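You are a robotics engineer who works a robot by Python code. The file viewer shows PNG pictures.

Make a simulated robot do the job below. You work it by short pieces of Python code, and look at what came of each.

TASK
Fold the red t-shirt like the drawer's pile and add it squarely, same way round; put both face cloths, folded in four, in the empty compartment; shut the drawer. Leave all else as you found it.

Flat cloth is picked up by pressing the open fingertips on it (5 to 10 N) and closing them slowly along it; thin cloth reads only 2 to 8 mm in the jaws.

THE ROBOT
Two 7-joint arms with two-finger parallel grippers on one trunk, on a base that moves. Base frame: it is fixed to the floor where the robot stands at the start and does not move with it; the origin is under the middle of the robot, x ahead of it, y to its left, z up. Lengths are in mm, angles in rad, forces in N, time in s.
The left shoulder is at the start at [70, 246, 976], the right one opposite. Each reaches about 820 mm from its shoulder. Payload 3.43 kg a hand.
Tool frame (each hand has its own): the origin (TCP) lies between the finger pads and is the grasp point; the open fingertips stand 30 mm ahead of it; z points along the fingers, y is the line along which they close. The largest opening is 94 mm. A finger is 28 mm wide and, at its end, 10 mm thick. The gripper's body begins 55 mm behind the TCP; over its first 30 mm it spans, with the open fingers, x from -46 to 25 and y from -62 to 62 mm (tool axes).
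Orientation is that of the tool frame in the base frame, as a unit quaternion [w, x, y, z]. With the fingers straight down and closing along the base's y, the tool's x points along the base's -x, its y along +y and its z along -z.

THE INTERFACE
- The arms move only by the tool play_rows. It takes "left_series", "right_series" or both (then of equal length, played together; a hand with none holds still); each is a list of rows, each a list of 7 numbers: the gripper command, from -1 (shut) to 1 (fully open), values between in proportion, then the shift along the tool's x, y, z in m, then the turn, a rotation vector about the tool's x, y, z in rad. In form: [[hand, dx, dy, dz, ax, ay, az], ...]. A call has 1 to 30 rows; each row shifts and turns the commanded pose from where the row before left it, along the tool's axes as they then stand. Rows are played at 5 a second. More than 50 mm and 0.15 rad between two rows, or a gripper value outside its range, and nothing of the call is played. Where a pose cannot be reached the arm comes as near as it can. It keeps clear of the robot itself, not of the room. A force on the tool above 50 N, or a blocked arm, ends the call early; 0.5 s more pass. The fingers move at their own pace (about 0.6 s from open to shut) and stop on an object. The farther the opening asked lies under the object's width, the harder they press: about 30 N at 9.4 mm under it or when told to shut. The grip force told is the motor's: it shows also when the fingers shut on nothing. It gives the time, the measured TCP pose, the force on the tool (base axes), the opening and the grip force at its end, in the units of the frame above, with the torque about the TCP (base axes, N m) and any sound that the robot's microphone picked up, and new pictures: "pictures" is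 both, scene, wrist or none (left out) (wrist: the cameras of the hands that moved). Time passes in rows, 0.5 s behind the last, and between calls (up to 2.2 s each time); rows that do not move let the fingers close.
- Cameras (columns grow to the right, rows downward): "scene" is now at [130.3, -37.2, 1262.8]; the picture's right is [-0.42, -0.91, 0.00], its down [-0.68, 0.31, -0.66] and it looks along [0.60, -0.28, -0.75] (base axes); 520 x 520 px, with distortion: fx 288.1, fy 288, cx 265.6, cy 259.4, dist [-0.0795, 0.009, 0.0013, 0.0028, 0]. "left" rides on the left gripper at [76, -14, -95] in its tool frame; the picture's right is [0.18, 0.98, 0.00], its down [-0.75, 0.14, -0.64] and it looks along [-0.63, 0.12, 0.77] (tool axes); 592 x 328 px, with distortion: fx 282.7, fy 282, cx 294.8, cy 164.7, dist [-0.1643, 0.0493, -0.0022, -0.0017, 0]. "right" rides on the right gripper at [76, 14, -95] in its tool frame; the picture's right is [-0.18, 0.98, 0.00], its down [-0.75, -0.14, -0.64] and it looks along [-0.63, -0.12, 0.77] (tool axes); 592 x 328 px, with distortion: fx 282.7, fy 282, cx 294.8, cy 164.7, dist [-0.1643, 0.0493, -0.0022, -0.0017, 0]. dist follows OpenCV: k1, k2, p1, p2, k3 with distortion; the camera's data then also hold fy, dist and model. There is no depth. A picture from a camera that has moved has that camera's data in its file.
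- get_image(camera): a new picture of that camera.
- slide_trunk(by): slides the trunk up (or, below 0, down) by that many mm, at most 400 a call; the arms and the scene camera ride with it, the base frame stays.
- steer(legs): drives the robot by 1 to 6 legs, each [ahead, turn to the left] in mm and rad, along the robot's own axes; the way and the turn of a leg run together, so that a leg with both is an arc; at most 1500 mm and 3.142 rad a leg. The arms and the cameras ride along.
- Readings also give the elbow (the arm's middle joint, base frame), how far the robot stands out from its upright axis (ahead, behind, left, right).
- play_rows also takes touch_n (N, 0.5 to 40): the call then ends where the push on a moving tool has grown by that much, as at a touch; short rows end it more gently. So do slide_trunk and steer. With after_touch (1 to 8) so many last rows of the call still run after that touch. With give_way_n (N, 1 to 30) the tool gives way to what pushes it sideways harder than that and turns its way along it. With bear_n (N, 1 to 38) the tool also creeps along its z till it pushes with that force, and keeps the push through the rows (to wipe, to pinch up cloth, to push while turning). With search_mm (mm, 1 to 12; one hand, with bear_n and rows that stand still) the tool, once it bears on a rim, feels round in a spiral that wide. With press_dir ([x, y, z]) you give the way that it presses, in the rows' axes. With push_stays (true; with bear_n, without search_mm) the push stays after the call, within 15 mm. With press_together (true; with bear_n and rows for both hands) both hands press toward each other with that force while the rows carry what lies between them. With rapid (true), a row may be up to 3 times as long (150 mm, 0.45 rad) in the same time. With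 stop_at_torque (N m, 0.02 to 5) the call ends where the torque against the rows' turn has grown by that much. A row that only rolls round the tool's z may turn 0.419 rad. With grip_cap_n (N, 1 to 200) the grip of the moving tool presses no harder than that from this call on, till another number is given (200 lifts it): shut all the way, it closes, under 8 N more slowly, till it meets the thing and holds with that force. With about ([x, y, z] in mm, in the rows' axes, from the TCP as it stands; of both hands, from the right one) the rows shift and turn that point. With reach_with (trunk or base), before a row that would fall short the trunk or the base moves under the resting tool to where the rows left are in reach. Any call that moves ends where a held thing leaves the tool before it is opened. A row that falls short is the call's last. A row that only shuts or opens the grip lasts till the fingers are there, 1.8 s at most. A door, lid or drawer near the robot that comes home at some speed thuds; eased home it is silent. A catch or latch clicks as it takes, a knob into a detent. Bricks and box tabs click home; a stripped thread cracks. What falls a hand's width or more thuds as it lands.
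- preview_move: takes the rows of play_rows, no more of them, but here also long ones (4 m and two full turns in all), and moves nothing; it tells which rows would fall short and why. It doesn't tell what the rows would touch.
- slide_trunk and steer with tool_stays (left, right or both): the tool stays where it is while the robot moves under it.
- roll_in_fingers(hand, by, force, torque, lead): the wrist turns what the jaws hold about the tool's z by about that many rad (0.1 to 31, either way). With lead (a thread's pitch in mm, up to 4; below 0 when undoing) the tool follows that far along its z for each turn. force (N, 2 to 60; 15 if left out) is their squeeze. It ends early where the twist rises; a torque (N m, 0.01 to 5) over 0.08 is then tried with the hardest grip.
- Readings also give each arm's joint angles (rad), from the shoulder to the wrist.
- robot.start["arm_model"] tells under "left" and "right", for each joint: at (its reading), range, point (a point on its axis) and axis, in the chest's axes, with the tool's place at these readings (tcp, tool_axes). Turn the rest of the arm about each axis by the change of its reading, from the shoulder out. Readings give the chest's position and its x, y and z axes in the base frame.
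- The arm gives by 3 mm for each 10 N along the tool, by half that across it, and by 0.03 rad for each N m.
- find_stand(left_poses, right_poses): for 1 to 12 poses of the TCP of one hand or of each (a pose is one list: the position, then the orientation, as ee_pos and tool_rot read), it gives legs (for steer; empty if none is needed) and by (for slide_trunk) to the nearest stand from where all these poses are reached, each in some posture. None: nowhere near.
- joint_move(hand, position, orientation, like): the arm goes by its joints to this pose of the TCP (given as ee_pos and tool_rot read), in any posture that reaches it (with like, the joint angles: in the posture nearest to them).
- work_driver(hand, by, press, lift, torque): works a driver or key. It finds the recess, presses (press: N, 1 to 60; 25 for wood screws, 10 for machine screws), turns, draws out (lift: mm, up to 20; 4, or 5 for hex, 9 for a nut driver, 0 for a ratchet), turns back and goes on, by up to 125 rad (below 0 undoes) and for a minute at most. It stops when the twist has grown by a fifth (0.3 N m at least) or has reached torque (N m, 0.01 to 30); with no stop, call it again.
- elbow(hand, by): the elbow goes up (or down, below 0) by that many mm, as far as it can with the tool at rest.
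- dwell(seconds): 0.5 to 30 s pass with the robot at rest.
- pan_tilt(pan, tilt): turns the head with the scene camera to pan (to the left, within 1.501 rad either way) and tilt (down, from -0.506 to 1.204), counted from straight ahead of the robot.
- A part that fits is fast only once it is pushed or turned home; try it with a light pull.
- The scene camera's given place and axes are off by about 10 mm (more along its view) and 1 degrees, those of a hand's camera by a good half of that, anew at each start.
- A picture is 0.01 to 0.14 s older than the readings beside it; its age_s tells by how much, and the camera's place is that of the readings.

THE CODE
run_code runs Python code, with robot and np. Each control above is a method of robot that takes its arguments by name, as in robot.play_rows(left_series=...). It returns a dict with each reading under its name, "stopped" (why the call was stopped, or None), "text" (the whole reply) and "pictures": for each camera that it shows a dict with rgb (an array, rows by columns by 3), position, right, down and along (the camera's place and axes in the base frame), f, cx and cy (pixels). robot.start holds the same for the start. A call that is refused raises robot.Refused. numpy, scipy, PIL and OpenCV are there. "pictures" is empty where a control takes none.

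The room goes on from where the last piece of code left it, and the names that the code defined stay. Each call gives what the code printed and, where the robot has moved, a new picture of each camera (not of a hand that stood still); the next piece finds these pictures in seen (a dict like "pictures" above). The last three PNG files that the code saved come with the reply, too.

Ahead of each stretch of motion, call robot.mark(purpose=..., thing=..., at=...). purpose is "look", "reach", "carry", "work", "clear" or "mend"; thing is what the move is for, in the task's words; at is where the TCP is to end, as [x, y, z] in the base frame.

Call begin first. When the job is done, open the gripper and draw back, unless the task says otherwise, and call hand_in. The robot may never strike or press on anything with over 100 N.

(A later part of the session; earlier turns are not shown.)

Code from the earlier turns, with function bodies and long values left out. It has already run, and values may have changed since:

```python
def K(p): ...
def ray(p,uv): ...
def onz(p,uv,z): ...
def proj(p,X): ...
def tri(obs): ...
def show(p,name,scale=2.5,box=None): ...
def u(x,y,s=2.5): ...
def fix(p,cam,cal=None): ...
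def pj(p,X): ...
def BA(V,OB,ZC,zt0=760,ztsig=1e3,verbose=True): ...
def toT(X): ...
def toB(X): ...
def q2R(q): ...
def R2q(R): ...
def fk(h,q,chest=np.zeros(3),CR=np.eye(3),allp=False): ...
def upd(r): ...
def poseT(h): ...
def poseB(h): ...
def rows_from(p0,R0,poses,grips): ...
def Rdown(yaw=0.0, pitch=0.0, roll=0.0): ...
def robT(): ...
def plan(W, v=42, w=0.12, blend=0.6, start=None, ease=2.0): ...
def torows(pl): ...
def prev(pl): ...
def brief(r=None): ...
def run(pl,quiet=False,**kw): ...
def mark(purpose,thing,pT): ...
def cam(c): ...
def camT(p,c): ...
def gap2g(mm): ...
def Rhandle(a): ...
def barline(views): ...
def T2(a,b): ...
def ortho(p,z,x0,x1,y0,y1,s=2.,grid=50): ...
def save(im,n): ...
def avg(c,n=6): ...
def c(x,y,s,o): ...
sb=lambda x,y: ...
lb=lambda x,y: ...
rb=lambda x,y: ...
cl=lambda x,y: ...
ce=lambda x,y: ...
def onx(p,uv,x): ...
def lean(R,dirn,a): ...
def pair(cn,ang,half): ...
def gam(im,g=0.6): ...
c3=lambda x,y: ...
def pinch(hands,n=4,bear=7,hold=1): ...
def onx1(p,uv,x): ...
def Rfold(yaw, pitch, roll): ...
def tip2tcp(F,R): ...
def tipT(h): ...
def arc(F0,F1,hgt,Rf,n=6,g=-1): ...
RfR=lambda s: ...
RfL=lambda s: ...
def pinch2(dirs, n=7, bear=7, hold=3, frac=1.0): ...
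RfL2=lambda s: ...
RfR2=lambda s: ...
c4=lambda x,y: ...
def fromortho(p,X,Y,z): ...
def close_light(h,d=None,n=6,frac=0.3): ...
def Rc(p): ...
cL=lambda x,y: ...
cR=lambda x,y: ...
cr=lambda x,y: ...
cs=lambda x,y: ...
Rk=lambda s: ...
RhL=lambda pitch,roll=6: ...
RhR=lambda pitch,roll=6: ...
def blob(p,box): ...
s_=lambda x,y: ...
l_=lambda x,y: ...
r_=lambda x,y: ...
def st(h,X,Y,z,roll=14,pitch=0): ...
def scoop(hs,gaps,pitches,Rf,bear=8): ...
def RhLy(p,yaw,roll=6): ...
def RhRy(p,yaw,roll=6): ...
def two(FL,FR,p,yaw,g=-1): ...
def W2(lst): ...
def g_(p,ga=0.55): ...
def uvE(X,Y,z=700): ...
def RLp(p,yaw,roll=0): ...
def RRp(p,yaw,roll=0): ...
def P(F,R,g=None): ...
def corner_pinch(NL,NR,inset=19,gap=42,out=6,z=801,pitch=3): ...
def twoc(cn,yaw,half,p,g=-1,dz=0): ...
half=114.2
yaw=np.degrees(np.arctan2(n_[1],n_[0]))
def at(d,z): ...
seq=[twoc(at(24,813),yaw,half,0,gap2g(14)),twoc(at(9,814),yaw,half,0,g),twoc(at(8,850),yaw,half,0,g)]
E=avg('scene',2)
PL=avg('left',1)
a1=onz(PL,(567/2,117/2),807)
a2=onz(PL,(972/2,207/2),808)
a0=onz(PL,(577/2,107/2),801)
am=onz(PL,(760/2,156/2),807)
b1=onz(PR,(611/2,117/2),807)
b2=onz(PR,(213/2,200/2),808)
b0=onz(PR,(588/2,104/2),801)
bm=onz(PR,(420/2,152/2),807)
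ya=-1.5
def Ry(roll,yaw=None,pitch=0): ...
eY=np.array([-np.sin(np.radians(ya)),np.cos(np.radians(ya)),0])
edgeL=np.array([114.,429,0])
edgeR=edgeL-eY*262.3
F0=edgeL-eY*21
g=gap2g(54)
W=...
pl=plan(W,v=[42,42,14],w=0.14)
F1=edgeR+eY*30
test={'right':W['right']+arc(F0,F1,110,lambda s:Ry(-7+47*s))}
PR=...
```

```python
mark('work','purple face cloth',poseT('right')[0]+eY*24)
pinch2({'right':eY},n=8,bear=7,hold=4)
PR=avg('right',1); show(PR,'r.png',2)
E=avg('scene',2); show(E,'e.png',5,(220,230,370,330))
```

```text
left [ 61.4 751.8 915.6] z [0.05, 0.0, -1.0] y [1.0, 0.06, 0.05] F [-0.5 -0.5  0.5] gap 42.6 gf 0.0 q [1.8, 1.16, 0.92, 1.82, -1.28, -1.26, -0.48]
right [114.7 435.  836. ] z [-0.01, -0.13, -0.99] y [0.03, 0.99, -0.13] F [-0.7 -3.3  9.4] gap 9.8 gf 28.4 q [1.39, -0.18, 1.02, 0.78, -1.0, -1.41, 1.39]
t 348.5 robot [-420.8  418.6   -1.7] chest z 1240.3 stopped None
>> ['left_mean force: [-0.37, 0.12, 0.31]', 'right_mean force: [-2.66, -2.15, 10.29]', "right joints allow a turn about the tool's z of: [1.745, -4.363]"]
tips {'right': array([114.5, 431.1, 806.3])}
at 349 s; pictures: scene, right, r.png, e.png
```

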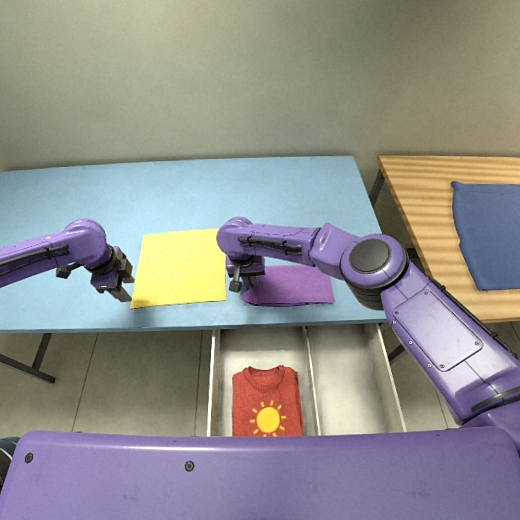

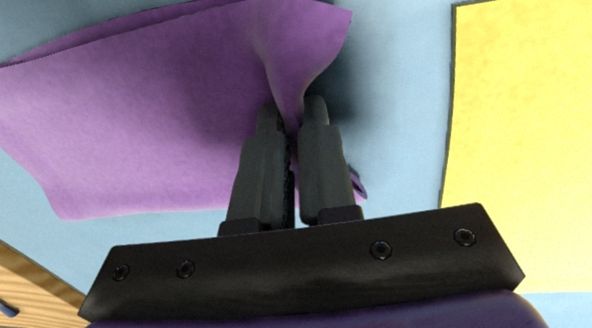

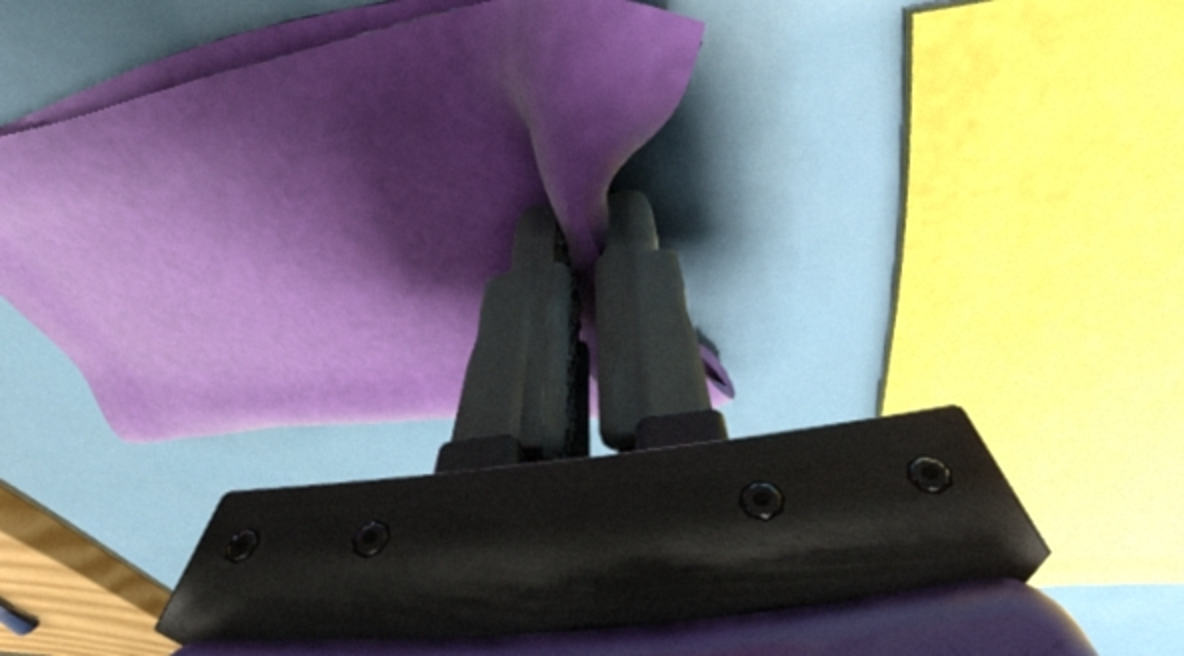

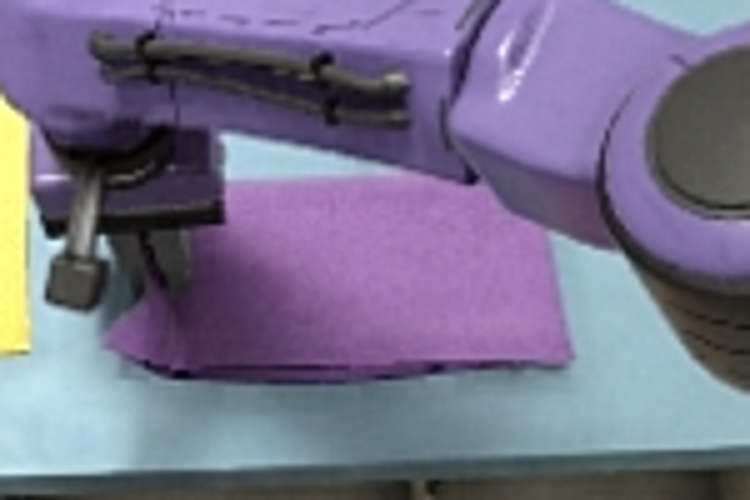

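```python
rn=onz(E,(220+574/5,230+360/5),806); rf=onz(PR,(125/2,441/2),808); print(rn,rf,onz(E,(220+552/5,230+235/5),806))
F0=tipT('right'); edgeR=np.array([(rn[0]+rf[0])/2-3,(rn[1]+rf[1])/2,0]); print(F0,edgeR)
F1=np.array([F0[0]-5.5,edgeR[1]+42,826])
wp=arc(F0,F1,72,lambda s:Ry(-7+57*s),n=6)
pl=plan({'right':wp},v=16,w=0.09)
if prev(pl):
    mark('work','purple face cloth',wp[-1][0]); run(pl)
    PR=avg('right',1); show(PR,'r.png',2)
    E=avg('scene',2); show(E,'e.png',6,(240,230,370,330))
```

```text
[ 51.4 203.  806. ] [189.7 178.  808. ] [133.2 201.5 806. ]
[114.5 431.1 806.3] [117.6 190.5   0. ]
21 rows: every row is in reach
left [ 62.2 752.  915.2] z [0.05, 0.0, -1.0] y [1.0, 0.06, 0.05] F [-0.2  0.6  0.1] gap 42.6 gf 0.1 q [1.8, 1.16, 0.92, 1.82, -1.28, -1.26, -0.48]
right [109.3 209.7 840.8] z [0.02, 0.77, -0.64] y [0.02, 0.64, 0.77] F [-0.8  2.  -0.9] gap 7.8 gf 22.4 q [1.05, 0.8, 1.55, 1.18, -0.44, -1.11, 0.14]
t 353.2 robot [-420.8  418.6   -1.7] chest z 1239.8 stopped None
>> ["right joints allow a turn about the tool's z of: [3.491, -3.491]"]
at 353 s; pictures: scene, right, r.png, e.png
```

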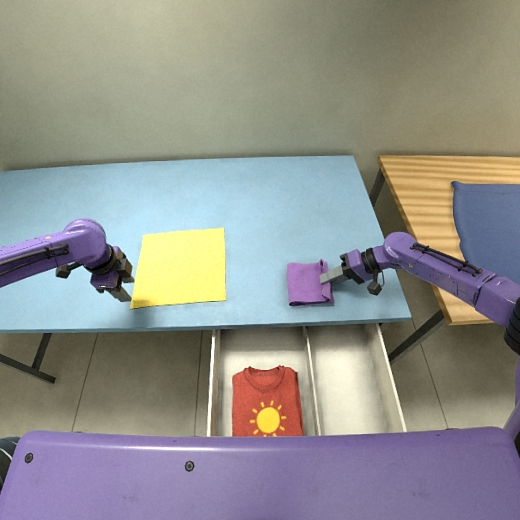

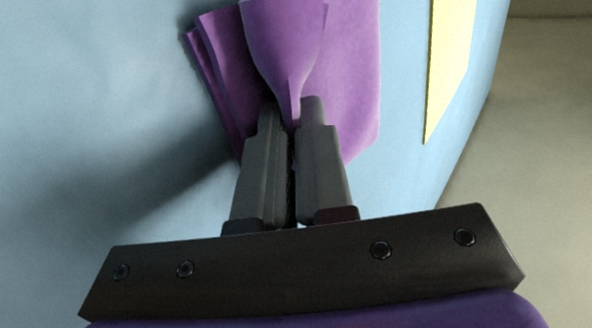

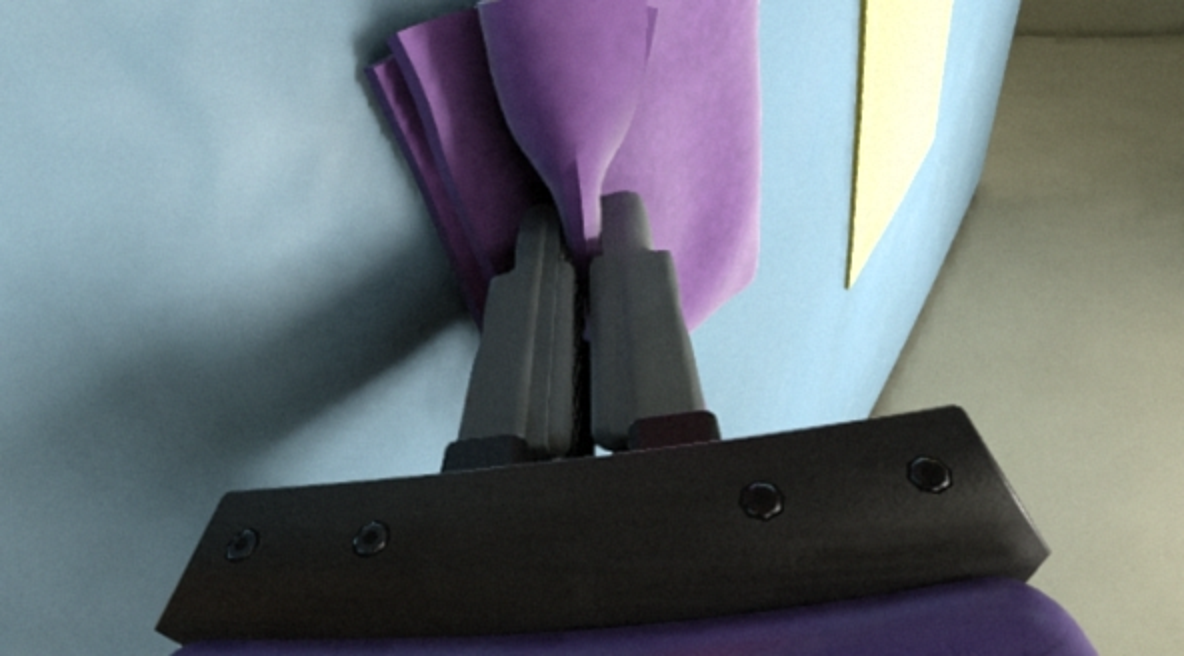

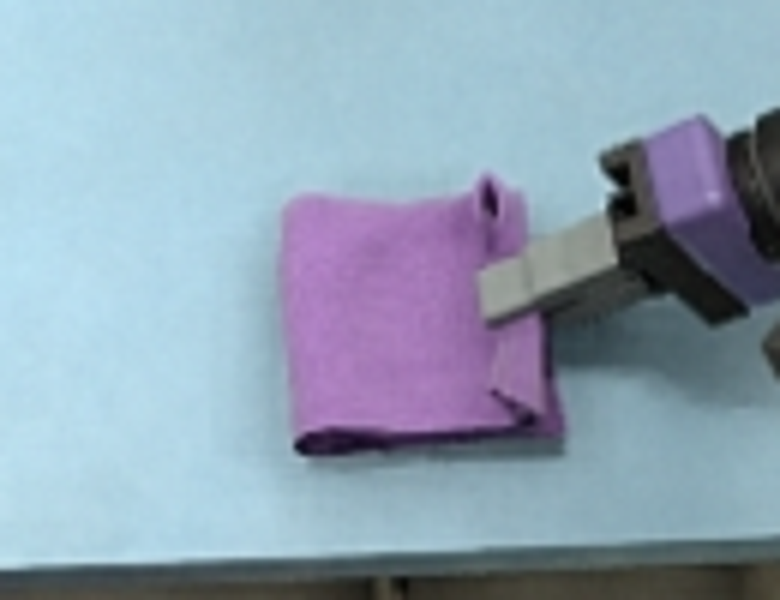

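```python
save(ortho(E,810,10,230,140,380,4),'o.png')
def e6(x,y): return (240+x/6,230+y/6)
print('lower edge',onz(E,e6(565,432),805),onz(E,e6(525,197),805),onz(PR,(366/2,70/2),801),onz(PR,(394/2,33/2),806),onz(PR,(480/2,330/2),801))
print('spine',onz(E,e6(294,440),812),onz(E,e6(281,212),812), tipT('right'))
```

```text
lower edge [ 52.2 205.  805. ] [184.5 202.  805. ] [ 55.  203.8 801. ] [ 49.9 210.1 806. ] [126.7 204.3 801. ]
spine [ 50.  331.6 812. ] [175.6 327.1 812. ] [109.8 232.7 821.6]
at 353 s; pictures: o.png
```

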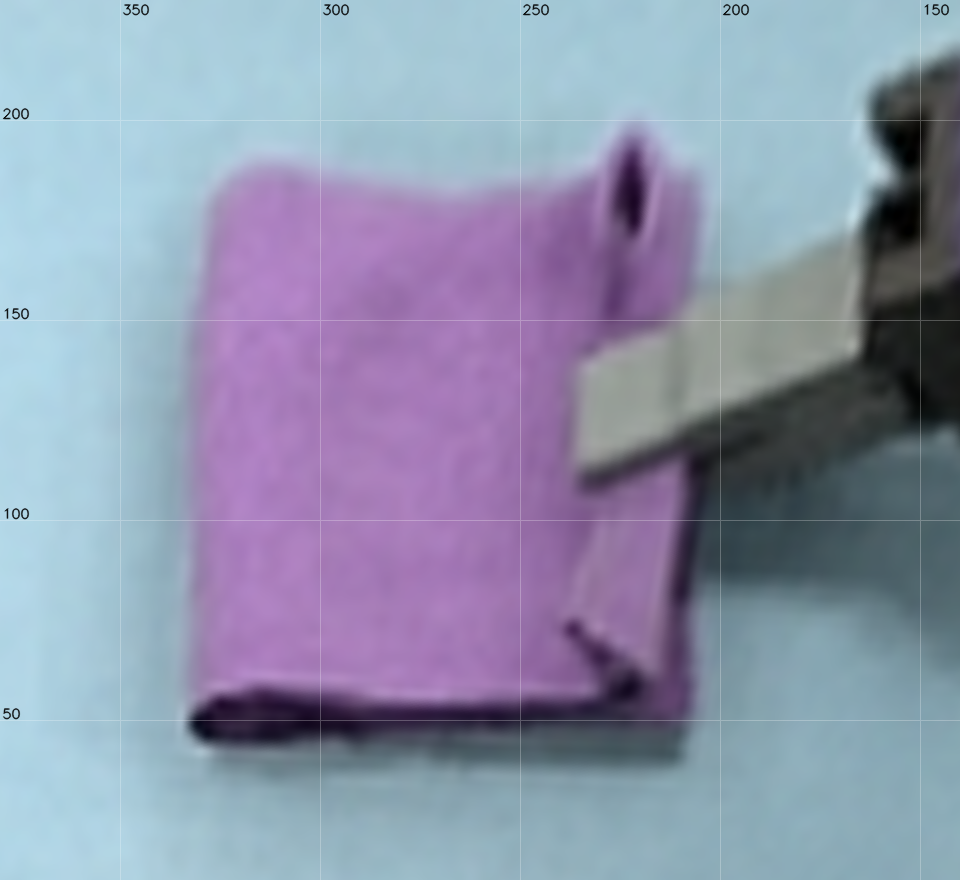

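```python
R5=Ry(50); zt=R5[:,2]; yt=R5[:,1]
Ft=np.array([110,242,823.])
wp=[P([110,250,842],R5),P(Ft,R5)]
pl=plan({'right':wp},v=8,blend=0.4,ease=1)
mark('work','purple face cloth',wp[-1][0]); run(pl,quiet=True)
E=avg('scene',2); save(ortho(E,810,10,230,140,380,4),'o.png'); print(tipT('right'))
```

```text
[109.9 242.  822.9]
at 355 s; pictures: scene, right, o.png
```

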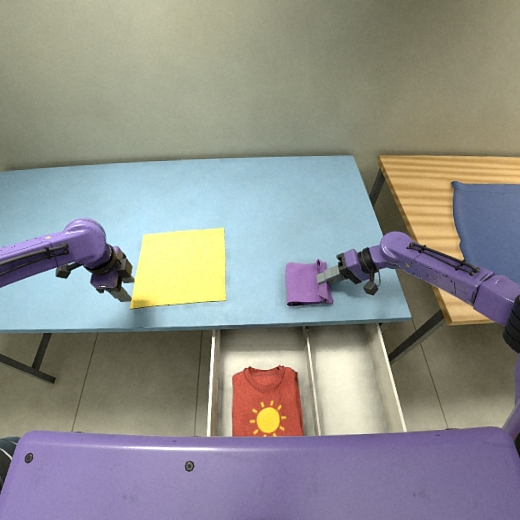

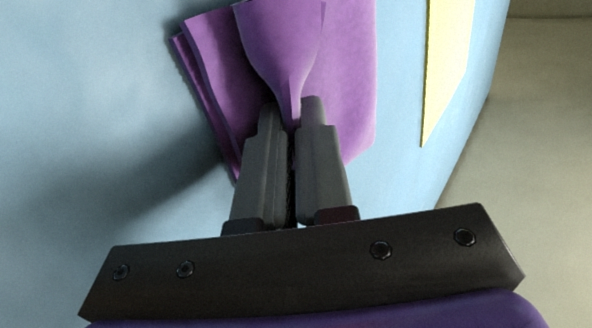

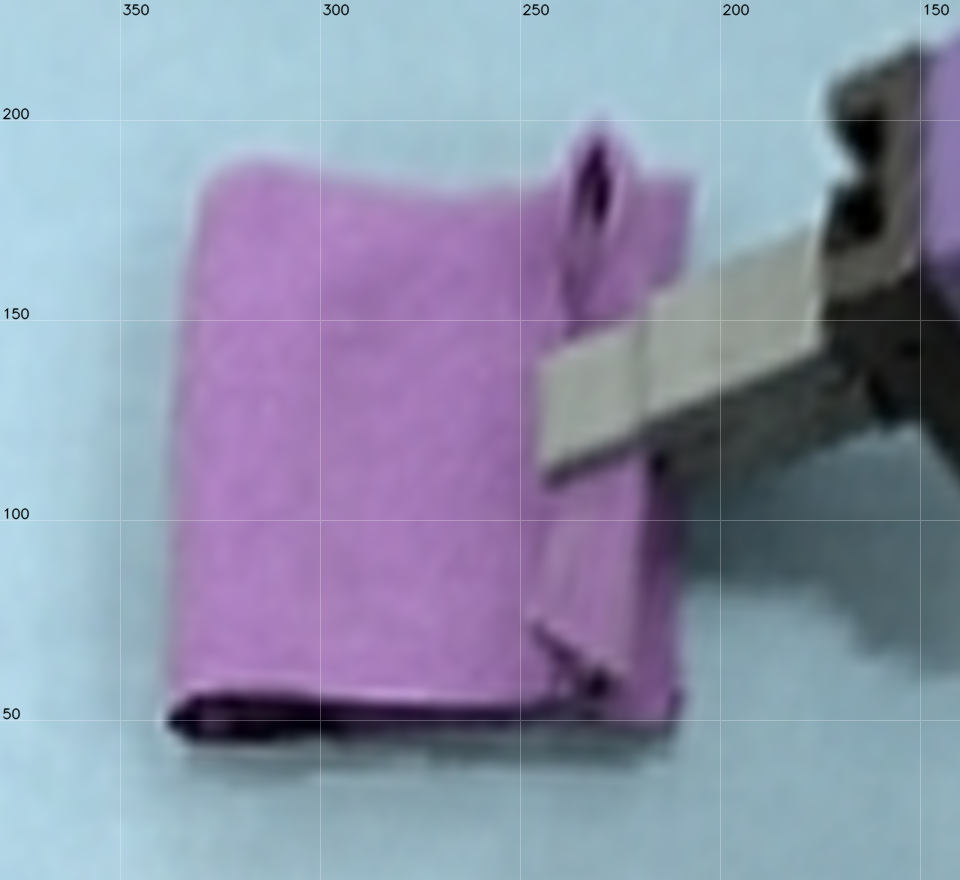

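```python
Ft=tipT('right'); g=gap2g(40)
wp=[P(Ft+yt*15-zt*2,R5,g),P(Ft+yt*12-zt*48+[0,-8,0],R5,g),P(Ft+yt*12-zt*55+[0,-5,22],Ry(42),g)]
pl=plan({'right':wp},v=[5,12,14],blend=0.4,ease=1)
mark('clear','purple face cloth',wp[-1][0]); run(pl)
E=avg('scene',2); save(ortho(E,812,10,230,140,380,4),'o.png'); PR=avg('right',1); show(PR,'r.png',2)
```

```text
left [ 62.3 752.  915.1] z [0.05, 0.0, -1.0] y [1.0, 0.06, 0.05] F [-0.1  0.9  0.3] gap 42.6 gf 0.1 q [1.8, 1.16, 0.91, 1.82, -1.28, -1.26, -0.48]
right [108.1 182.3 912. ] z [0.03, 0.67, -0.74] y [0.02, 0.74, 0.67] F [-0.9  1.5 -1.8] gap 39.8 gf 0.0 q [1.26, 0.96, 1.47, 1.42, -0.6, -1.12, 0.4]
t 357.5 robot [-420.8  418.6   -1.7] chest z 1240.3 stopped None
>> ["right joints allow a turn about the tool's z of: [3.491, -3.665]"]
at 358 s; pictures: scene, right, o.png, r.png
```

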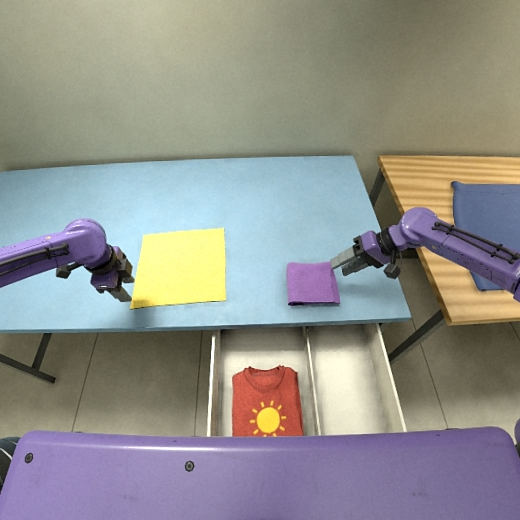

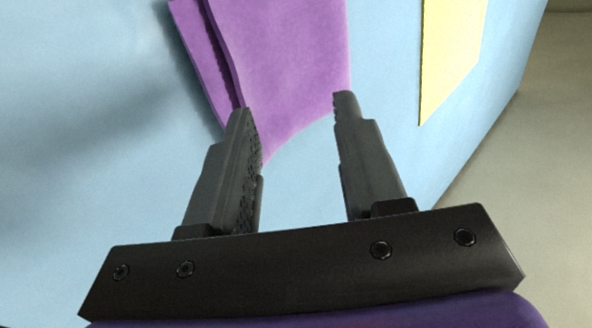

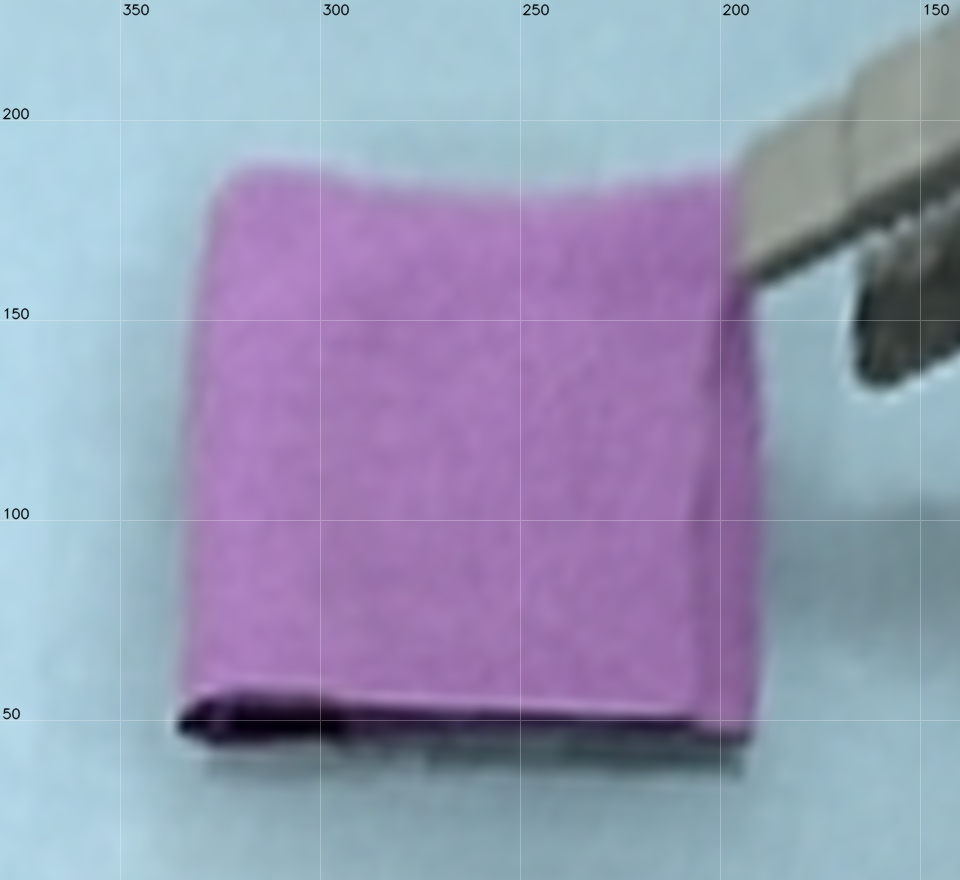

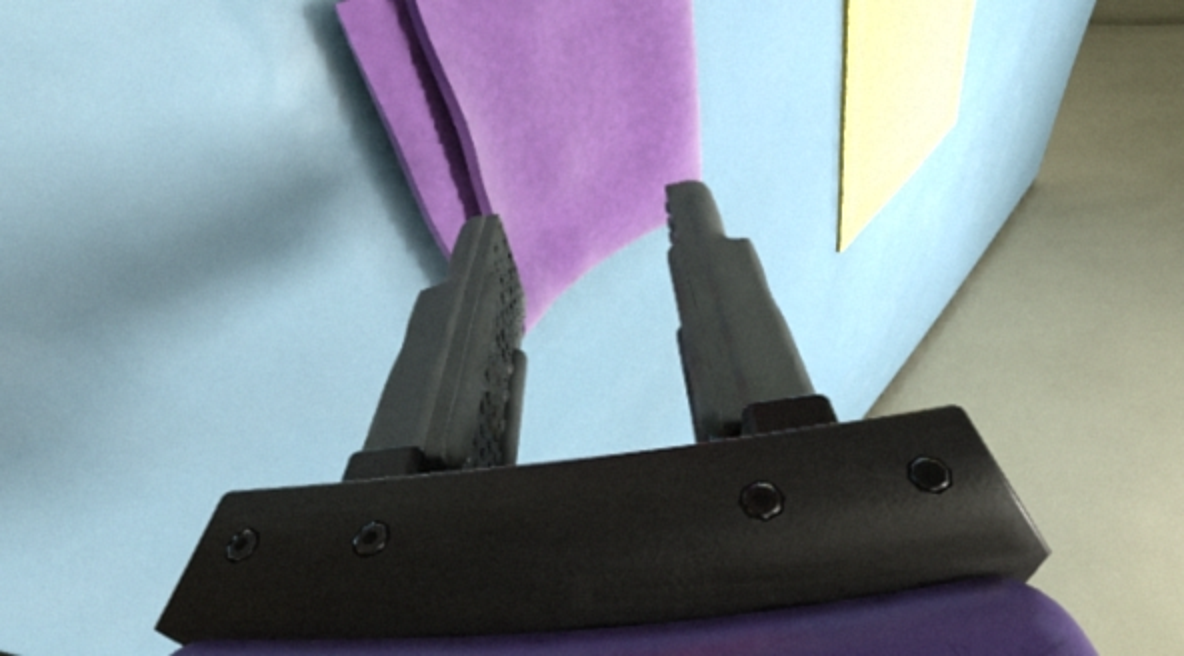

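```python
ya=-3; eY=np.array([-np.sin(np.radians(ya)),np.cos(np.radians(ya)),0]); eX=np.array([eY[1],-eY[0],0])
nose=np.array([118.,334,0]); g=gap2g(62)
F0=nose+eY*(7-30.4); F0[2]=814
W={'right':[P([116,280,868],Ry(5),g),P(F0+[0,0,32],Ry(-11),g),P(F0,Ry(-11),g)]}
pl=plan(W,v=[30,25,12],w=0.13)
if prev(pl):
    mark('reach','purple face cloth',W['right'][-1][0]); run(pl)
    PR=avg('right',1); show(PR,'r.png',2)
```

```text
12 rows: every row is in reach
left [ 62.5 752.2 914.9] z [0.05, 0.0, -1.0] y [1.0, 0.06, 0.05] F [-0.4  0.7  0.1] gap 42.6 gf 0.1 q [1.8, 1.16, 0.91, 1.82, -1.28, -1.26, -0.48]
right [115.8 316.8 843.2] z [-0.02, -0.19, -0.98] y [0.05, 0.98, -0.19] F [ 0.5 -0.8  1.2] gap 62.1 gf 0.1 q [1.48, 0.17, 1.02, 1.16, -1.12, -1.41, 1.45]
t 360.3 robot [-420.8  418.6   -1.7] chest z 1240.6 stopped None
>> ["right joints allow a turn about the tool's z of: [2.094, -4.538]"]
at 360 s; pictures: scene, right, r.png
```

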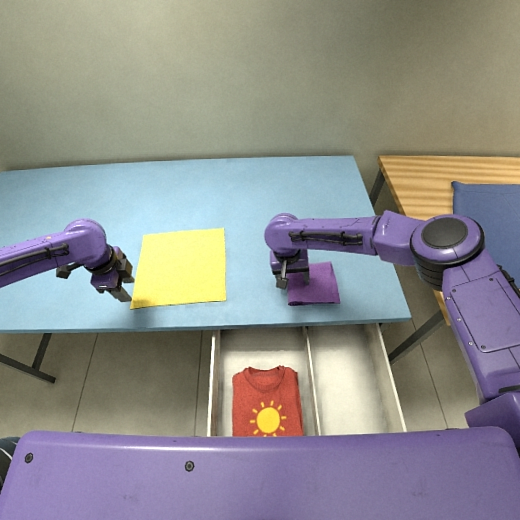

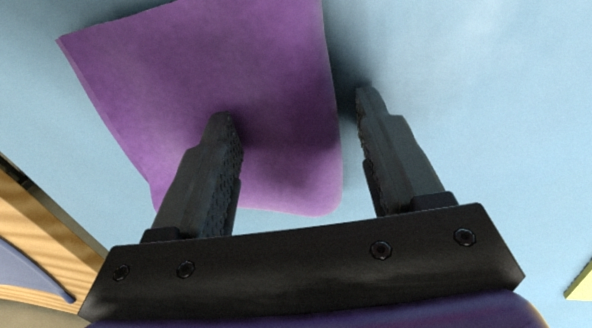

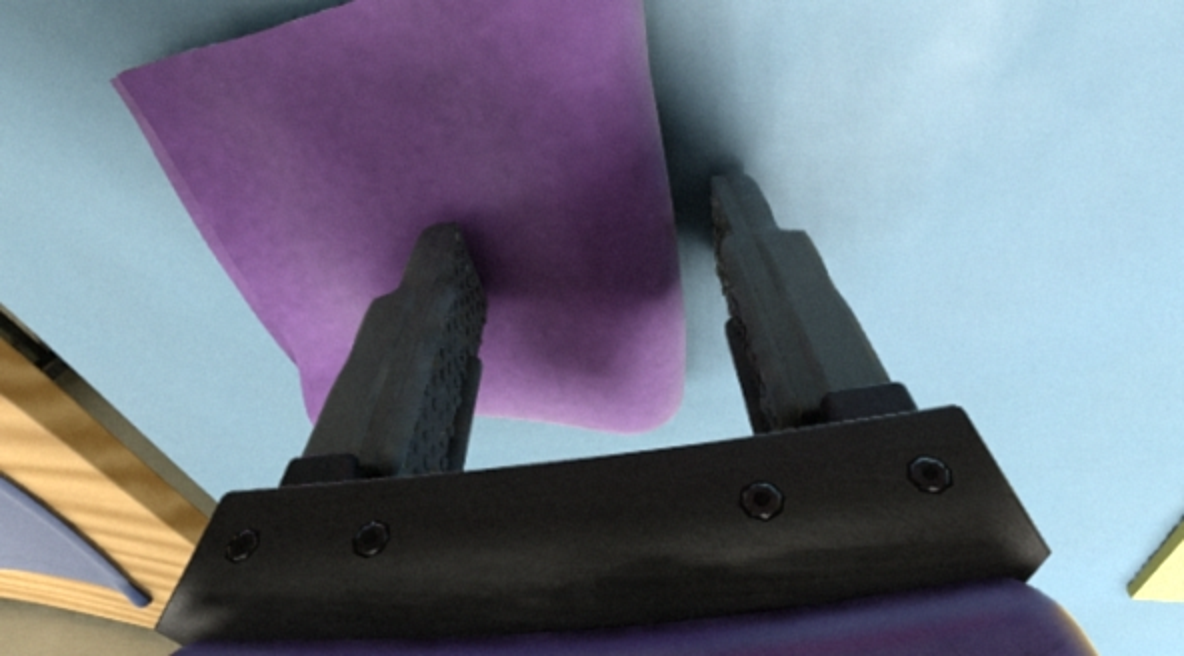

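```python
mark('work','purple face cloth',poseT('right')[0]-eY*22)
pinch2({'right':-eY},n=9,bear=7,hold=5,frac=0.8)
PR=avg('right',1); show(PR,'r.png',2)
E=avg('scene',2); show(E,'e.png',6,(250,230,370,330))
```

```text
left [ 61.8 752.5 915.1] z [0.05, 0.0, -1.0] y [1.0, 0.06, 0.05] F [-0.2  0.8  0.1] gap 42.6 gf 0.1 q [1.8, 1.16, 0.91, 1.82, -1.28, -1.26, -0.48]
right [115.  294.8 841.4] z [-0.01, -0.18, -0.98] y [0.05, 0.98, -0.19] F [-0.1  1.9  7.1] gap 14.7 gf 27.8 q [1.5, 0.22, 1.0, 1.21, -1.14, -1.37, 1.42]
t 363.6 robot [-420.8  418.6   -1.7] chest z 1240.6 stopped None
>> ['left_mean force: [0.37, 0.57, 0.29]', 'right_mean force: [1.47, 1.48, 7.0]', "right joints allow a turn about the tool's z of: [2.269, -4.363]"]
tips {'right': array([114.6, 289.2, 811.9])}
at 364 s; pictures: scene, right, r.png, e.png
```

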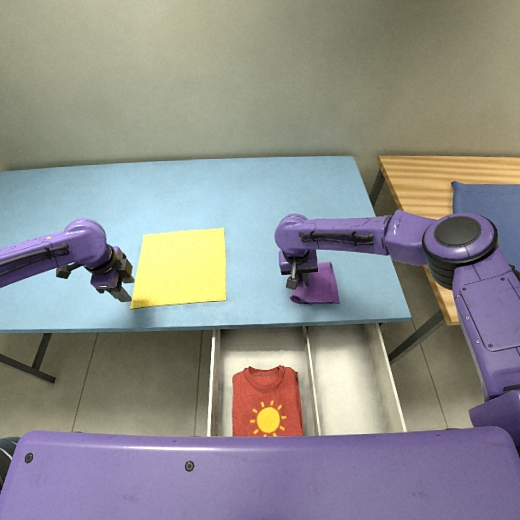

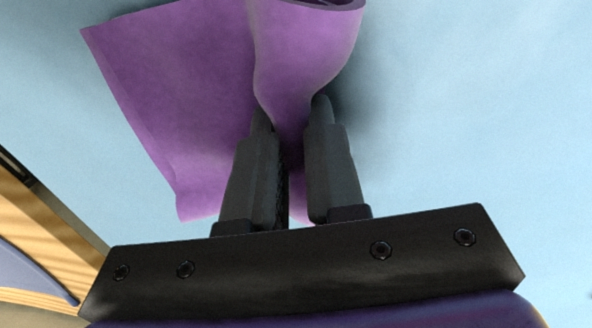

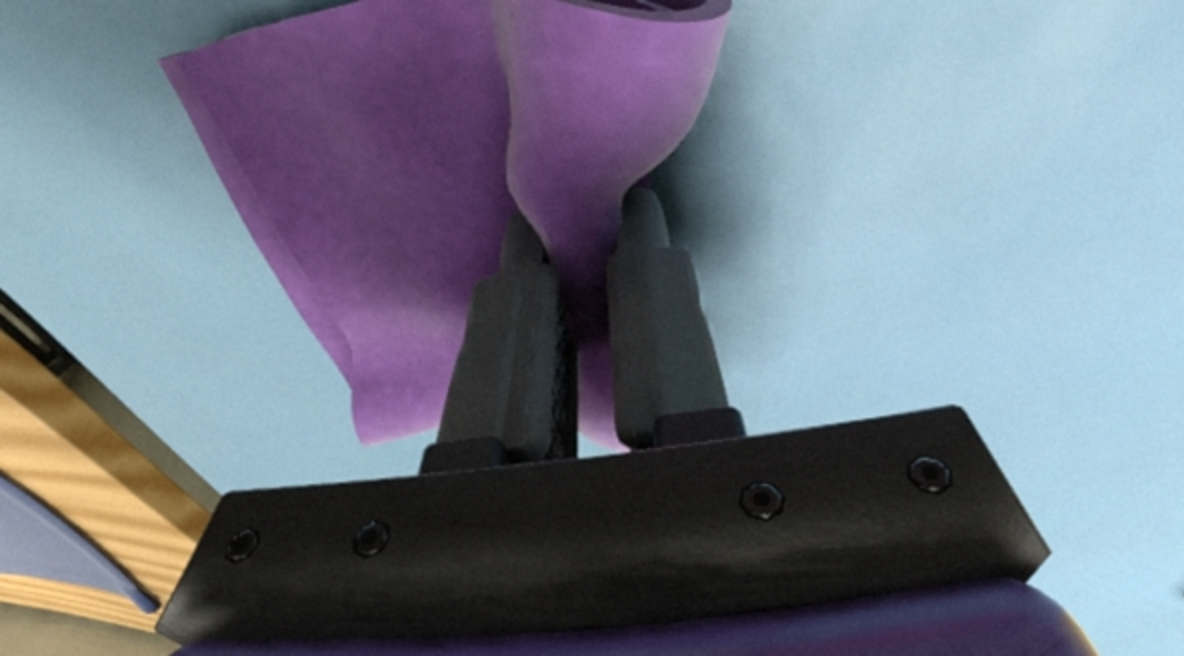

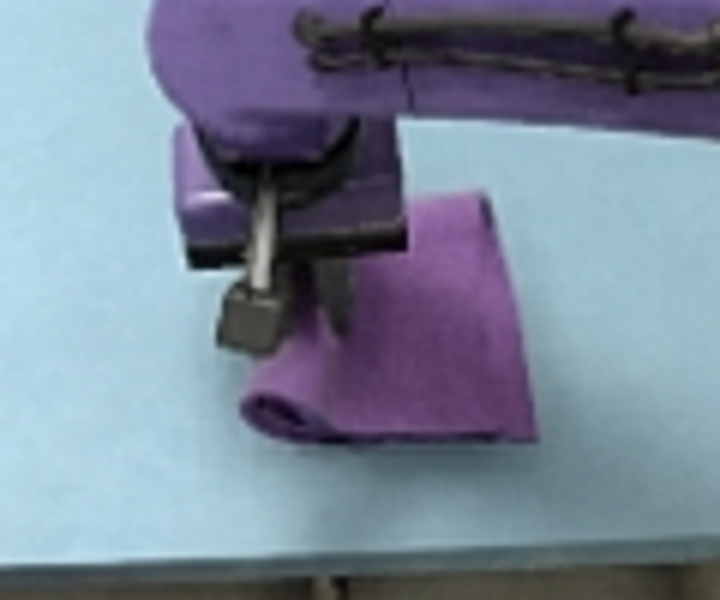

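```python
F=tipT('right')
W={'right':[P(F+[0,-8,35],Ry(-11)),P([85,250,935],Ry(-8,-2)),P([-40,190,935],Ry(-4,0)),P([-100,165,880],Ry(-3,0)),P([-100,158,790],Ry(-3,0))]}
pl=plan(W,v=[14,26,32,30,26])
if prev(pl):
    mark('carry','purple face cloth',W['right'][-1][0]); run(pl)
    PR=avg('right',1); show(PR,'r.png',2)
    E=avg('scene',2); show(E,'e.png',5,(280,270,440,440))
```

```text
20 rows: every row is in reach
left [ 62.5 752.  915. ] z [0.05, 0.0, -1.0] y [1.0, 0.06, 0.05] F [-0.1  0.1  0.1] gap 42.6 gf 0.1 q [1.8, 1.16, 0.92, 1.82, -1.28, -1.26, -0.48]
right [-100.7  157.6  818.8] z [0.0, -0.06, -1.0] y [0.0, 1.0, -0.06] F [ 0.4 -0.3  0.5] gap 14.1 gf 25.9 q [1.62, 1.0, 0.72, 2.16, -1.79, -1.13, 1.63]
t 368.0 robot [-420.8  418.6   -1.7] chest z 1239.8 stopped None
>> ["right joints allow a turn about the tool's z of: [1.396, -5.934]"]
at 368 s; pictures: scene, right, r.png, e.png
```

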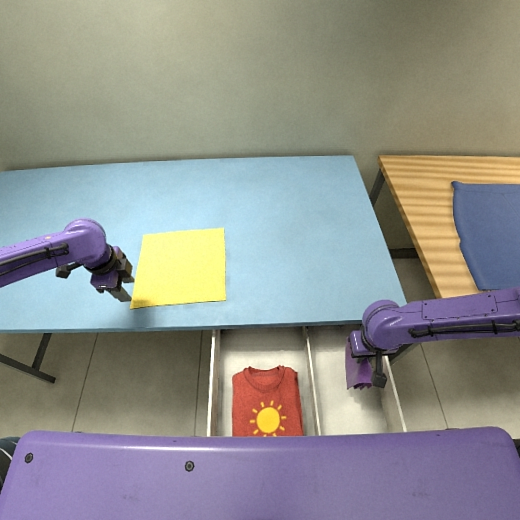

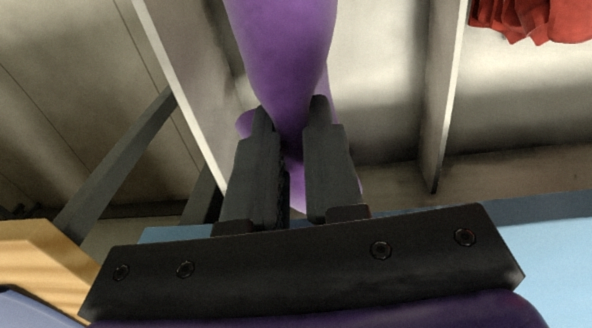

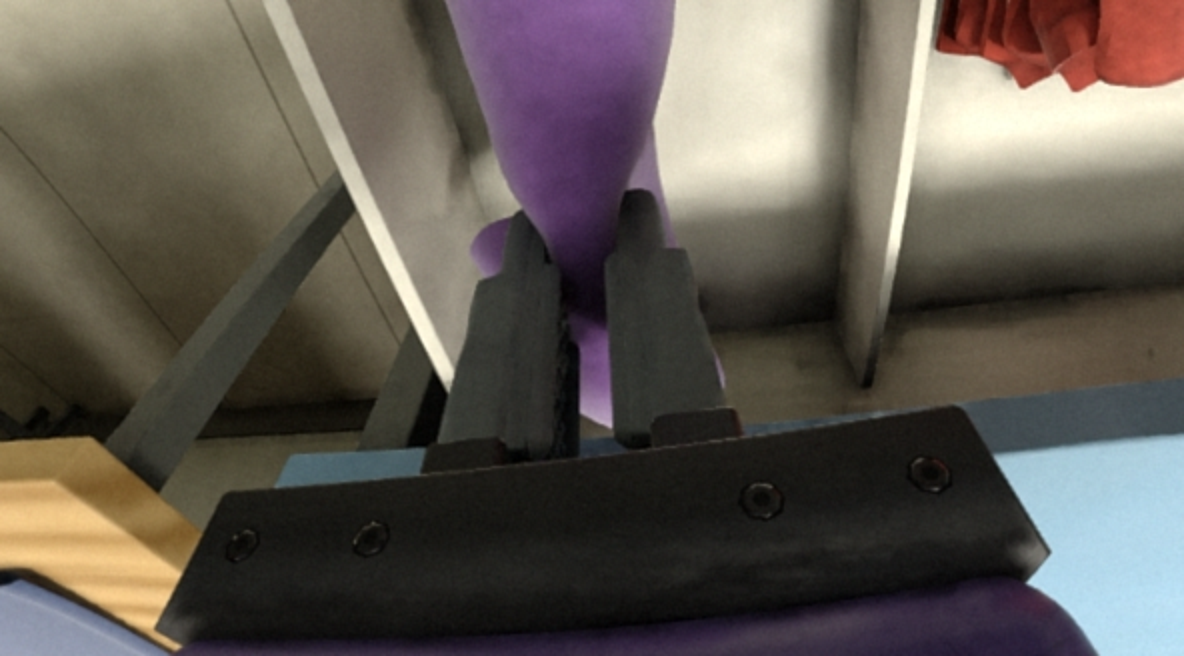

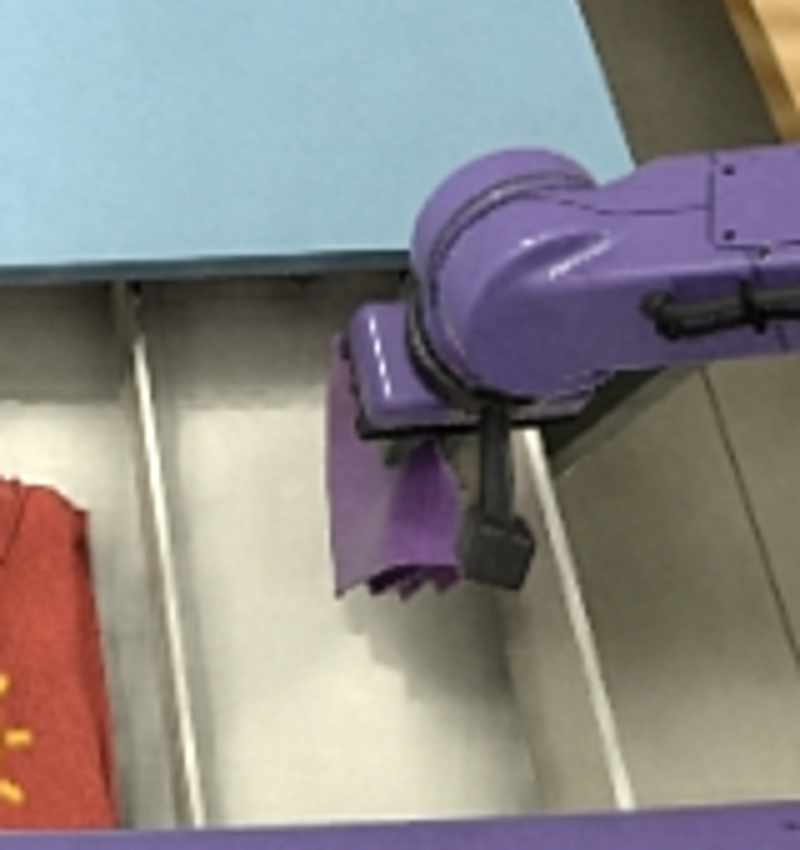

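```python
def e5(x,y): return np.array((280+x/5,270+y/5))
for z in (675,690,705): print(z,[onz(E,e5(*q),z) for q in [(336,598),(372,596),(403,600),(440,593),(333,340)]])
print('divider far top',tri([(E,e5(135,285)),(PR,np.array([868/2,385/2]))]))
# floor: line where divider meets floor, seen from PR, knowing the divider's right face at Y~271
def ony(p,uv,y):
    d=ray(p,np.array(uv,float))[0]; return p['position']+d*(y-p['position'][1])/d[1]
print([ony(PR,uv,271) for uv in [(851/2,50/2),(845/2,200/2),(836/2,320/2)]],[ony(PR,uv,275) for uv in [(925/2,50/2),(895/2,250/2),(868/2,385/2)]])
print([ony(PR,uv,74) for uv in [(413/2,20/2),(470/2,170/2)]],[ony(PR,uv,68) for uv in [(283/2,20/2),(445/2,380/2)]])
print([onz(E,e5(*q),750) for q in [(530,430),(625,805)]],[onz(E,e5(*q),632) for q in [(505,640),(535,800)]],[onz(E,e5(*q),703) for q in [(140,350),(198,820)]])
```

```text
675 [array([-154.8,  177.6,  675. ]), array([-154.9,  157.2,  675. ]), array([-158. ,  140.3,  675. ]), array([-155.6,  118.7,  675. ]), array([ -6.7, 150.7, 675. ])]
690 [array([-157.5,  181.7,  690. ]), array([-157.6,  161.7,  690. ]), array([-160.6,  145. ,  690. ]), array([-158.2,  123.8,  690. ]), array([-11.9, 155.3, 690. ])]
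705 [array([-160.1,  185.8,  705. ]), array([-160.2,  166.2,  705. ]), array([-163.2,  149.8,  705. ]), array([-160.9,  129. ,  705. ]), array([-17.2, 159.9, 705. ])]
divider far top (array([ 21.4, 267.7, 729.6]), [array([ 2.7, -3. ]), array([ 8.4, -9.5])])
[array([-93.8, 271. , 635. ]), array([-16.5, 271. , 641. ]), array([ 64. , 271. , 646.5])] [array([-110.9,  275. ,  703.4]), array([-23.8, 275. , 702.2]), array([ 66.8, 275. , 700. ])]
[array([-142.5,   74. ,  644.1]), array([-62.3,  74. , 635.8])] [array([-163.6,   68. ,  735.3]), array([ -9.4,  68. , 740.5])]
[array([-88.8,  76. , 750. ]), array([-270.8,   76.6,  750. ])] [array([-176.2,   71.8,  632. ]), array([-259.6,   75.4,  632. ])] [array([-17.1, 274.1, 703. ]), array([-261.5,  274.1,  703. ])]
at 368 s; pictures: none, as the robot has not moved
```

```python
Xs=-100
W={'right':[P([Xs,128,756],Ry(-24,0)),P([Xs,130,736],Ry(-25,0)),P([Xs,148,712],Ry(-24,0)),P([Xs,176,684],Ry(-19,0)),P([Xs,202,661],Ry(-10,0))]}
pl=plan(W,v=[16,12,12,14,12],w=0.1)
if prev(pl):
    mark('carry','purple face cloth',W['right'][-1][0]); run(pl)
    PR=avg('right',1); show(PR,'r.png',2)
    E=avg('scene',2); save(ortho(E,650,-270,30,40,320,3),'o.png')
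```

```text
15 rows: every row is in reach
left [ 62.2 752.  915.2] z [0.05, 0.0, -1.0] y [1.0, 0.06, 0.05] F [-0.   0.4  0. ] gap 42.6 gf 0.0 q [1.8, 1.16, 0.91, 1.82, -1.28, -1.26, -0.48]
right [-100.4  206.7  691.2] z [0.0, -0.17, -0.98] y [-0.0, 0.98, -0.17] F [ 0.5 -2.1  3.7] gap 14.1 gf 25.3 q [1.23, 0.56, 0.8, 1.73, -1.92, -1.09, 1.84]
t 371.8 robot [-420.8  418.6   -1.7] chest z 1240.0 stopped None
>> ["right joints allow a turn about the tool's z of: [1.222, -5.76]"]
at 372 s; pictures: scene, right, r.png, o.png
```

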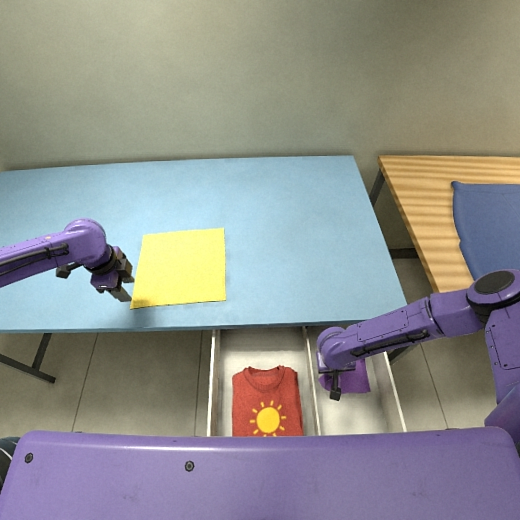

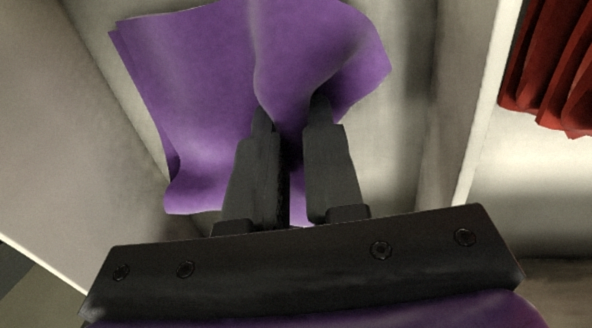

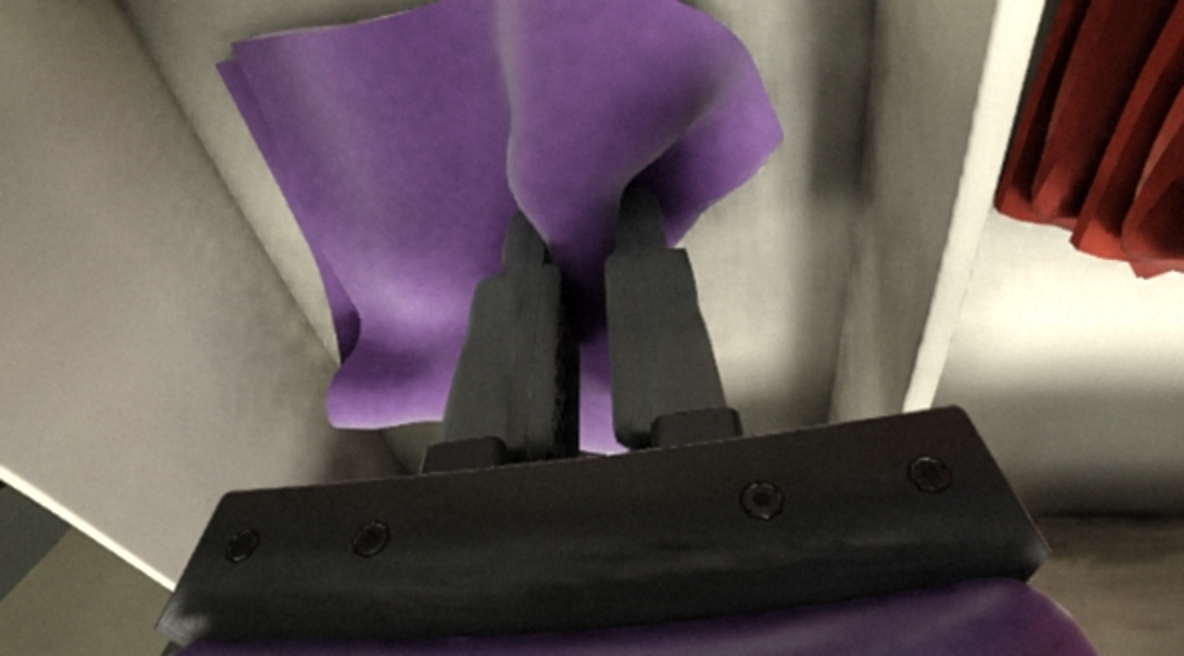

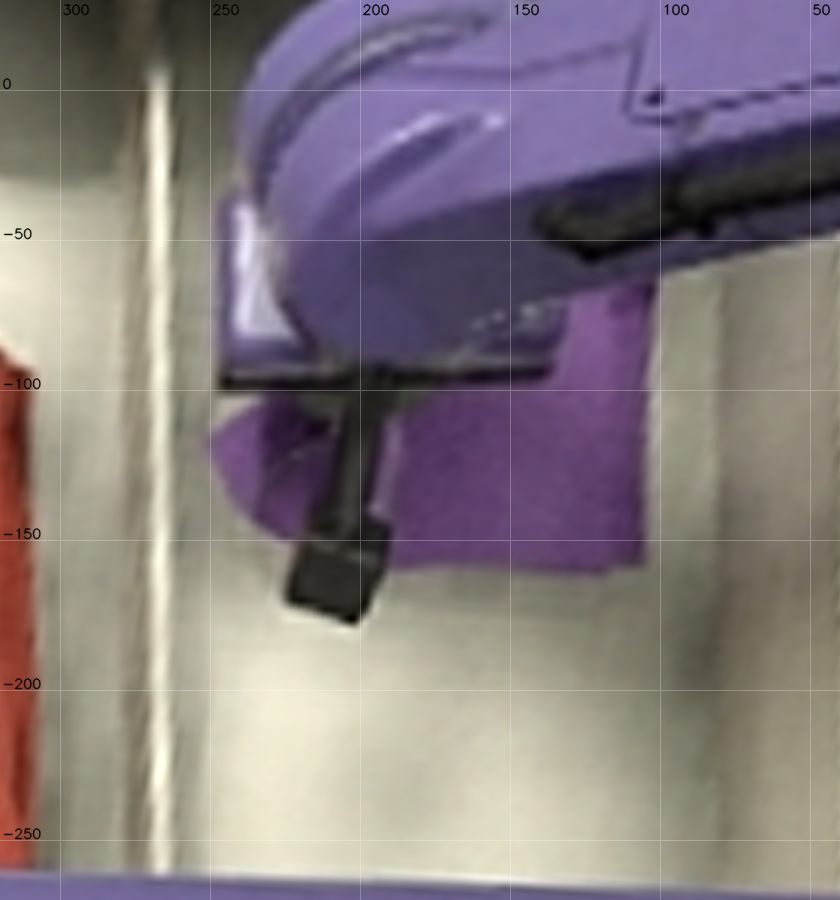

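```python
def Rw(yaw,pitch): return Rfold(yaw,pitch,0)
W={'right':[P([-105,185,720],Ry(-8,0)),P([-150,172,790],Ry(-8,-25)),P([-240,174,790],Rw(-80,-12)),P([-262,175,765],Rw(-90,-15)),P([-205,175,742],Rw(-90,-20)),P([-130,175,690],Rw(-90,-15)),P([-70,175,662],Rw(-90,10))]}
print(prev(plan(W,v=30)))
W={'right':[P([-105,185,720],Ry(-8,0)),P([-100,172,790],Ry(-8,25)),P([-90,180,790],Rw(80,12)),P([-90,180,765],Rw(90,15)),P([-150,180,742],Rw(90,20)),P([-230,180,690],Rw(90,10)),P([-285,180,662],Rw(90,-10))]}
print(prev(plan(W,v=30)))
print(robot.start['arm_model']['right'].keys() if isinstance(robot.start['arm_model']['right'],dict) else '')
print(robot.start['arm_model']['right'])
print(Ry(-8,-90).round(2),Rw(-90,-8).round(2))
```

```text
26 rows: every row is in reach
True
26 rows: every row is in reach
True
dict_keys(['at', 'range', 'point', 'axis', 'slides', 'tcp', 'tool_axes'])
{'at': [2.95938, -0.27838, -0.34348, 2.26648, 0.69953, -0.97983, -0.34662], 'range': [[-1.15192, 2.96706], [-0.40143, 2.56563], [-2.56563, 2.56563], [0.03491, 2.51327], [-2.86234, 2.86234], [-2.86234, 2.86234], [-3.00197, 3.00197]], 'point': [[69.9, -177.0, 0.1], [69.9, -246.2, 0.1], [85.0, -222.3, 82.2], [148.3, -176.2, 271.5], [235.7, -221.6, 220.1], [374.9, -318.2, 68.4], [374.9, -318.2, 13.4]], 'axis': [[0.0, -1.0, 0.0001], [0.9835, 0.0, -0.1811], [0.1741, 0.2749, 0.9456], [0.2843, 0.9053, -0.3156], [0.612, -0.4247, -0.6671], [-0.2937, -0.8142, -0.5008], [0.0016, 0.0002, -1.0]], 'slides': [False, False, False, False, False, False, False], 'tcp': [375.2, -318.1, -121.6], 'tool_axes': [[-1.0, 0.0004, -0.0016], [0.0004, 1.0, 0.0002], [0.0016, 0.0002, -1.0]]}
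[[-0.   1.  -0.1]
 [ 1.   0.  -0. ]
 [ 0.  -0.1 -1. ]] [[-0.   1.  -0.1]
 [ 1.   0.   0. ]
 [ 0.  -0.1 -1. ]]
at 372 s; pictures: scene
```

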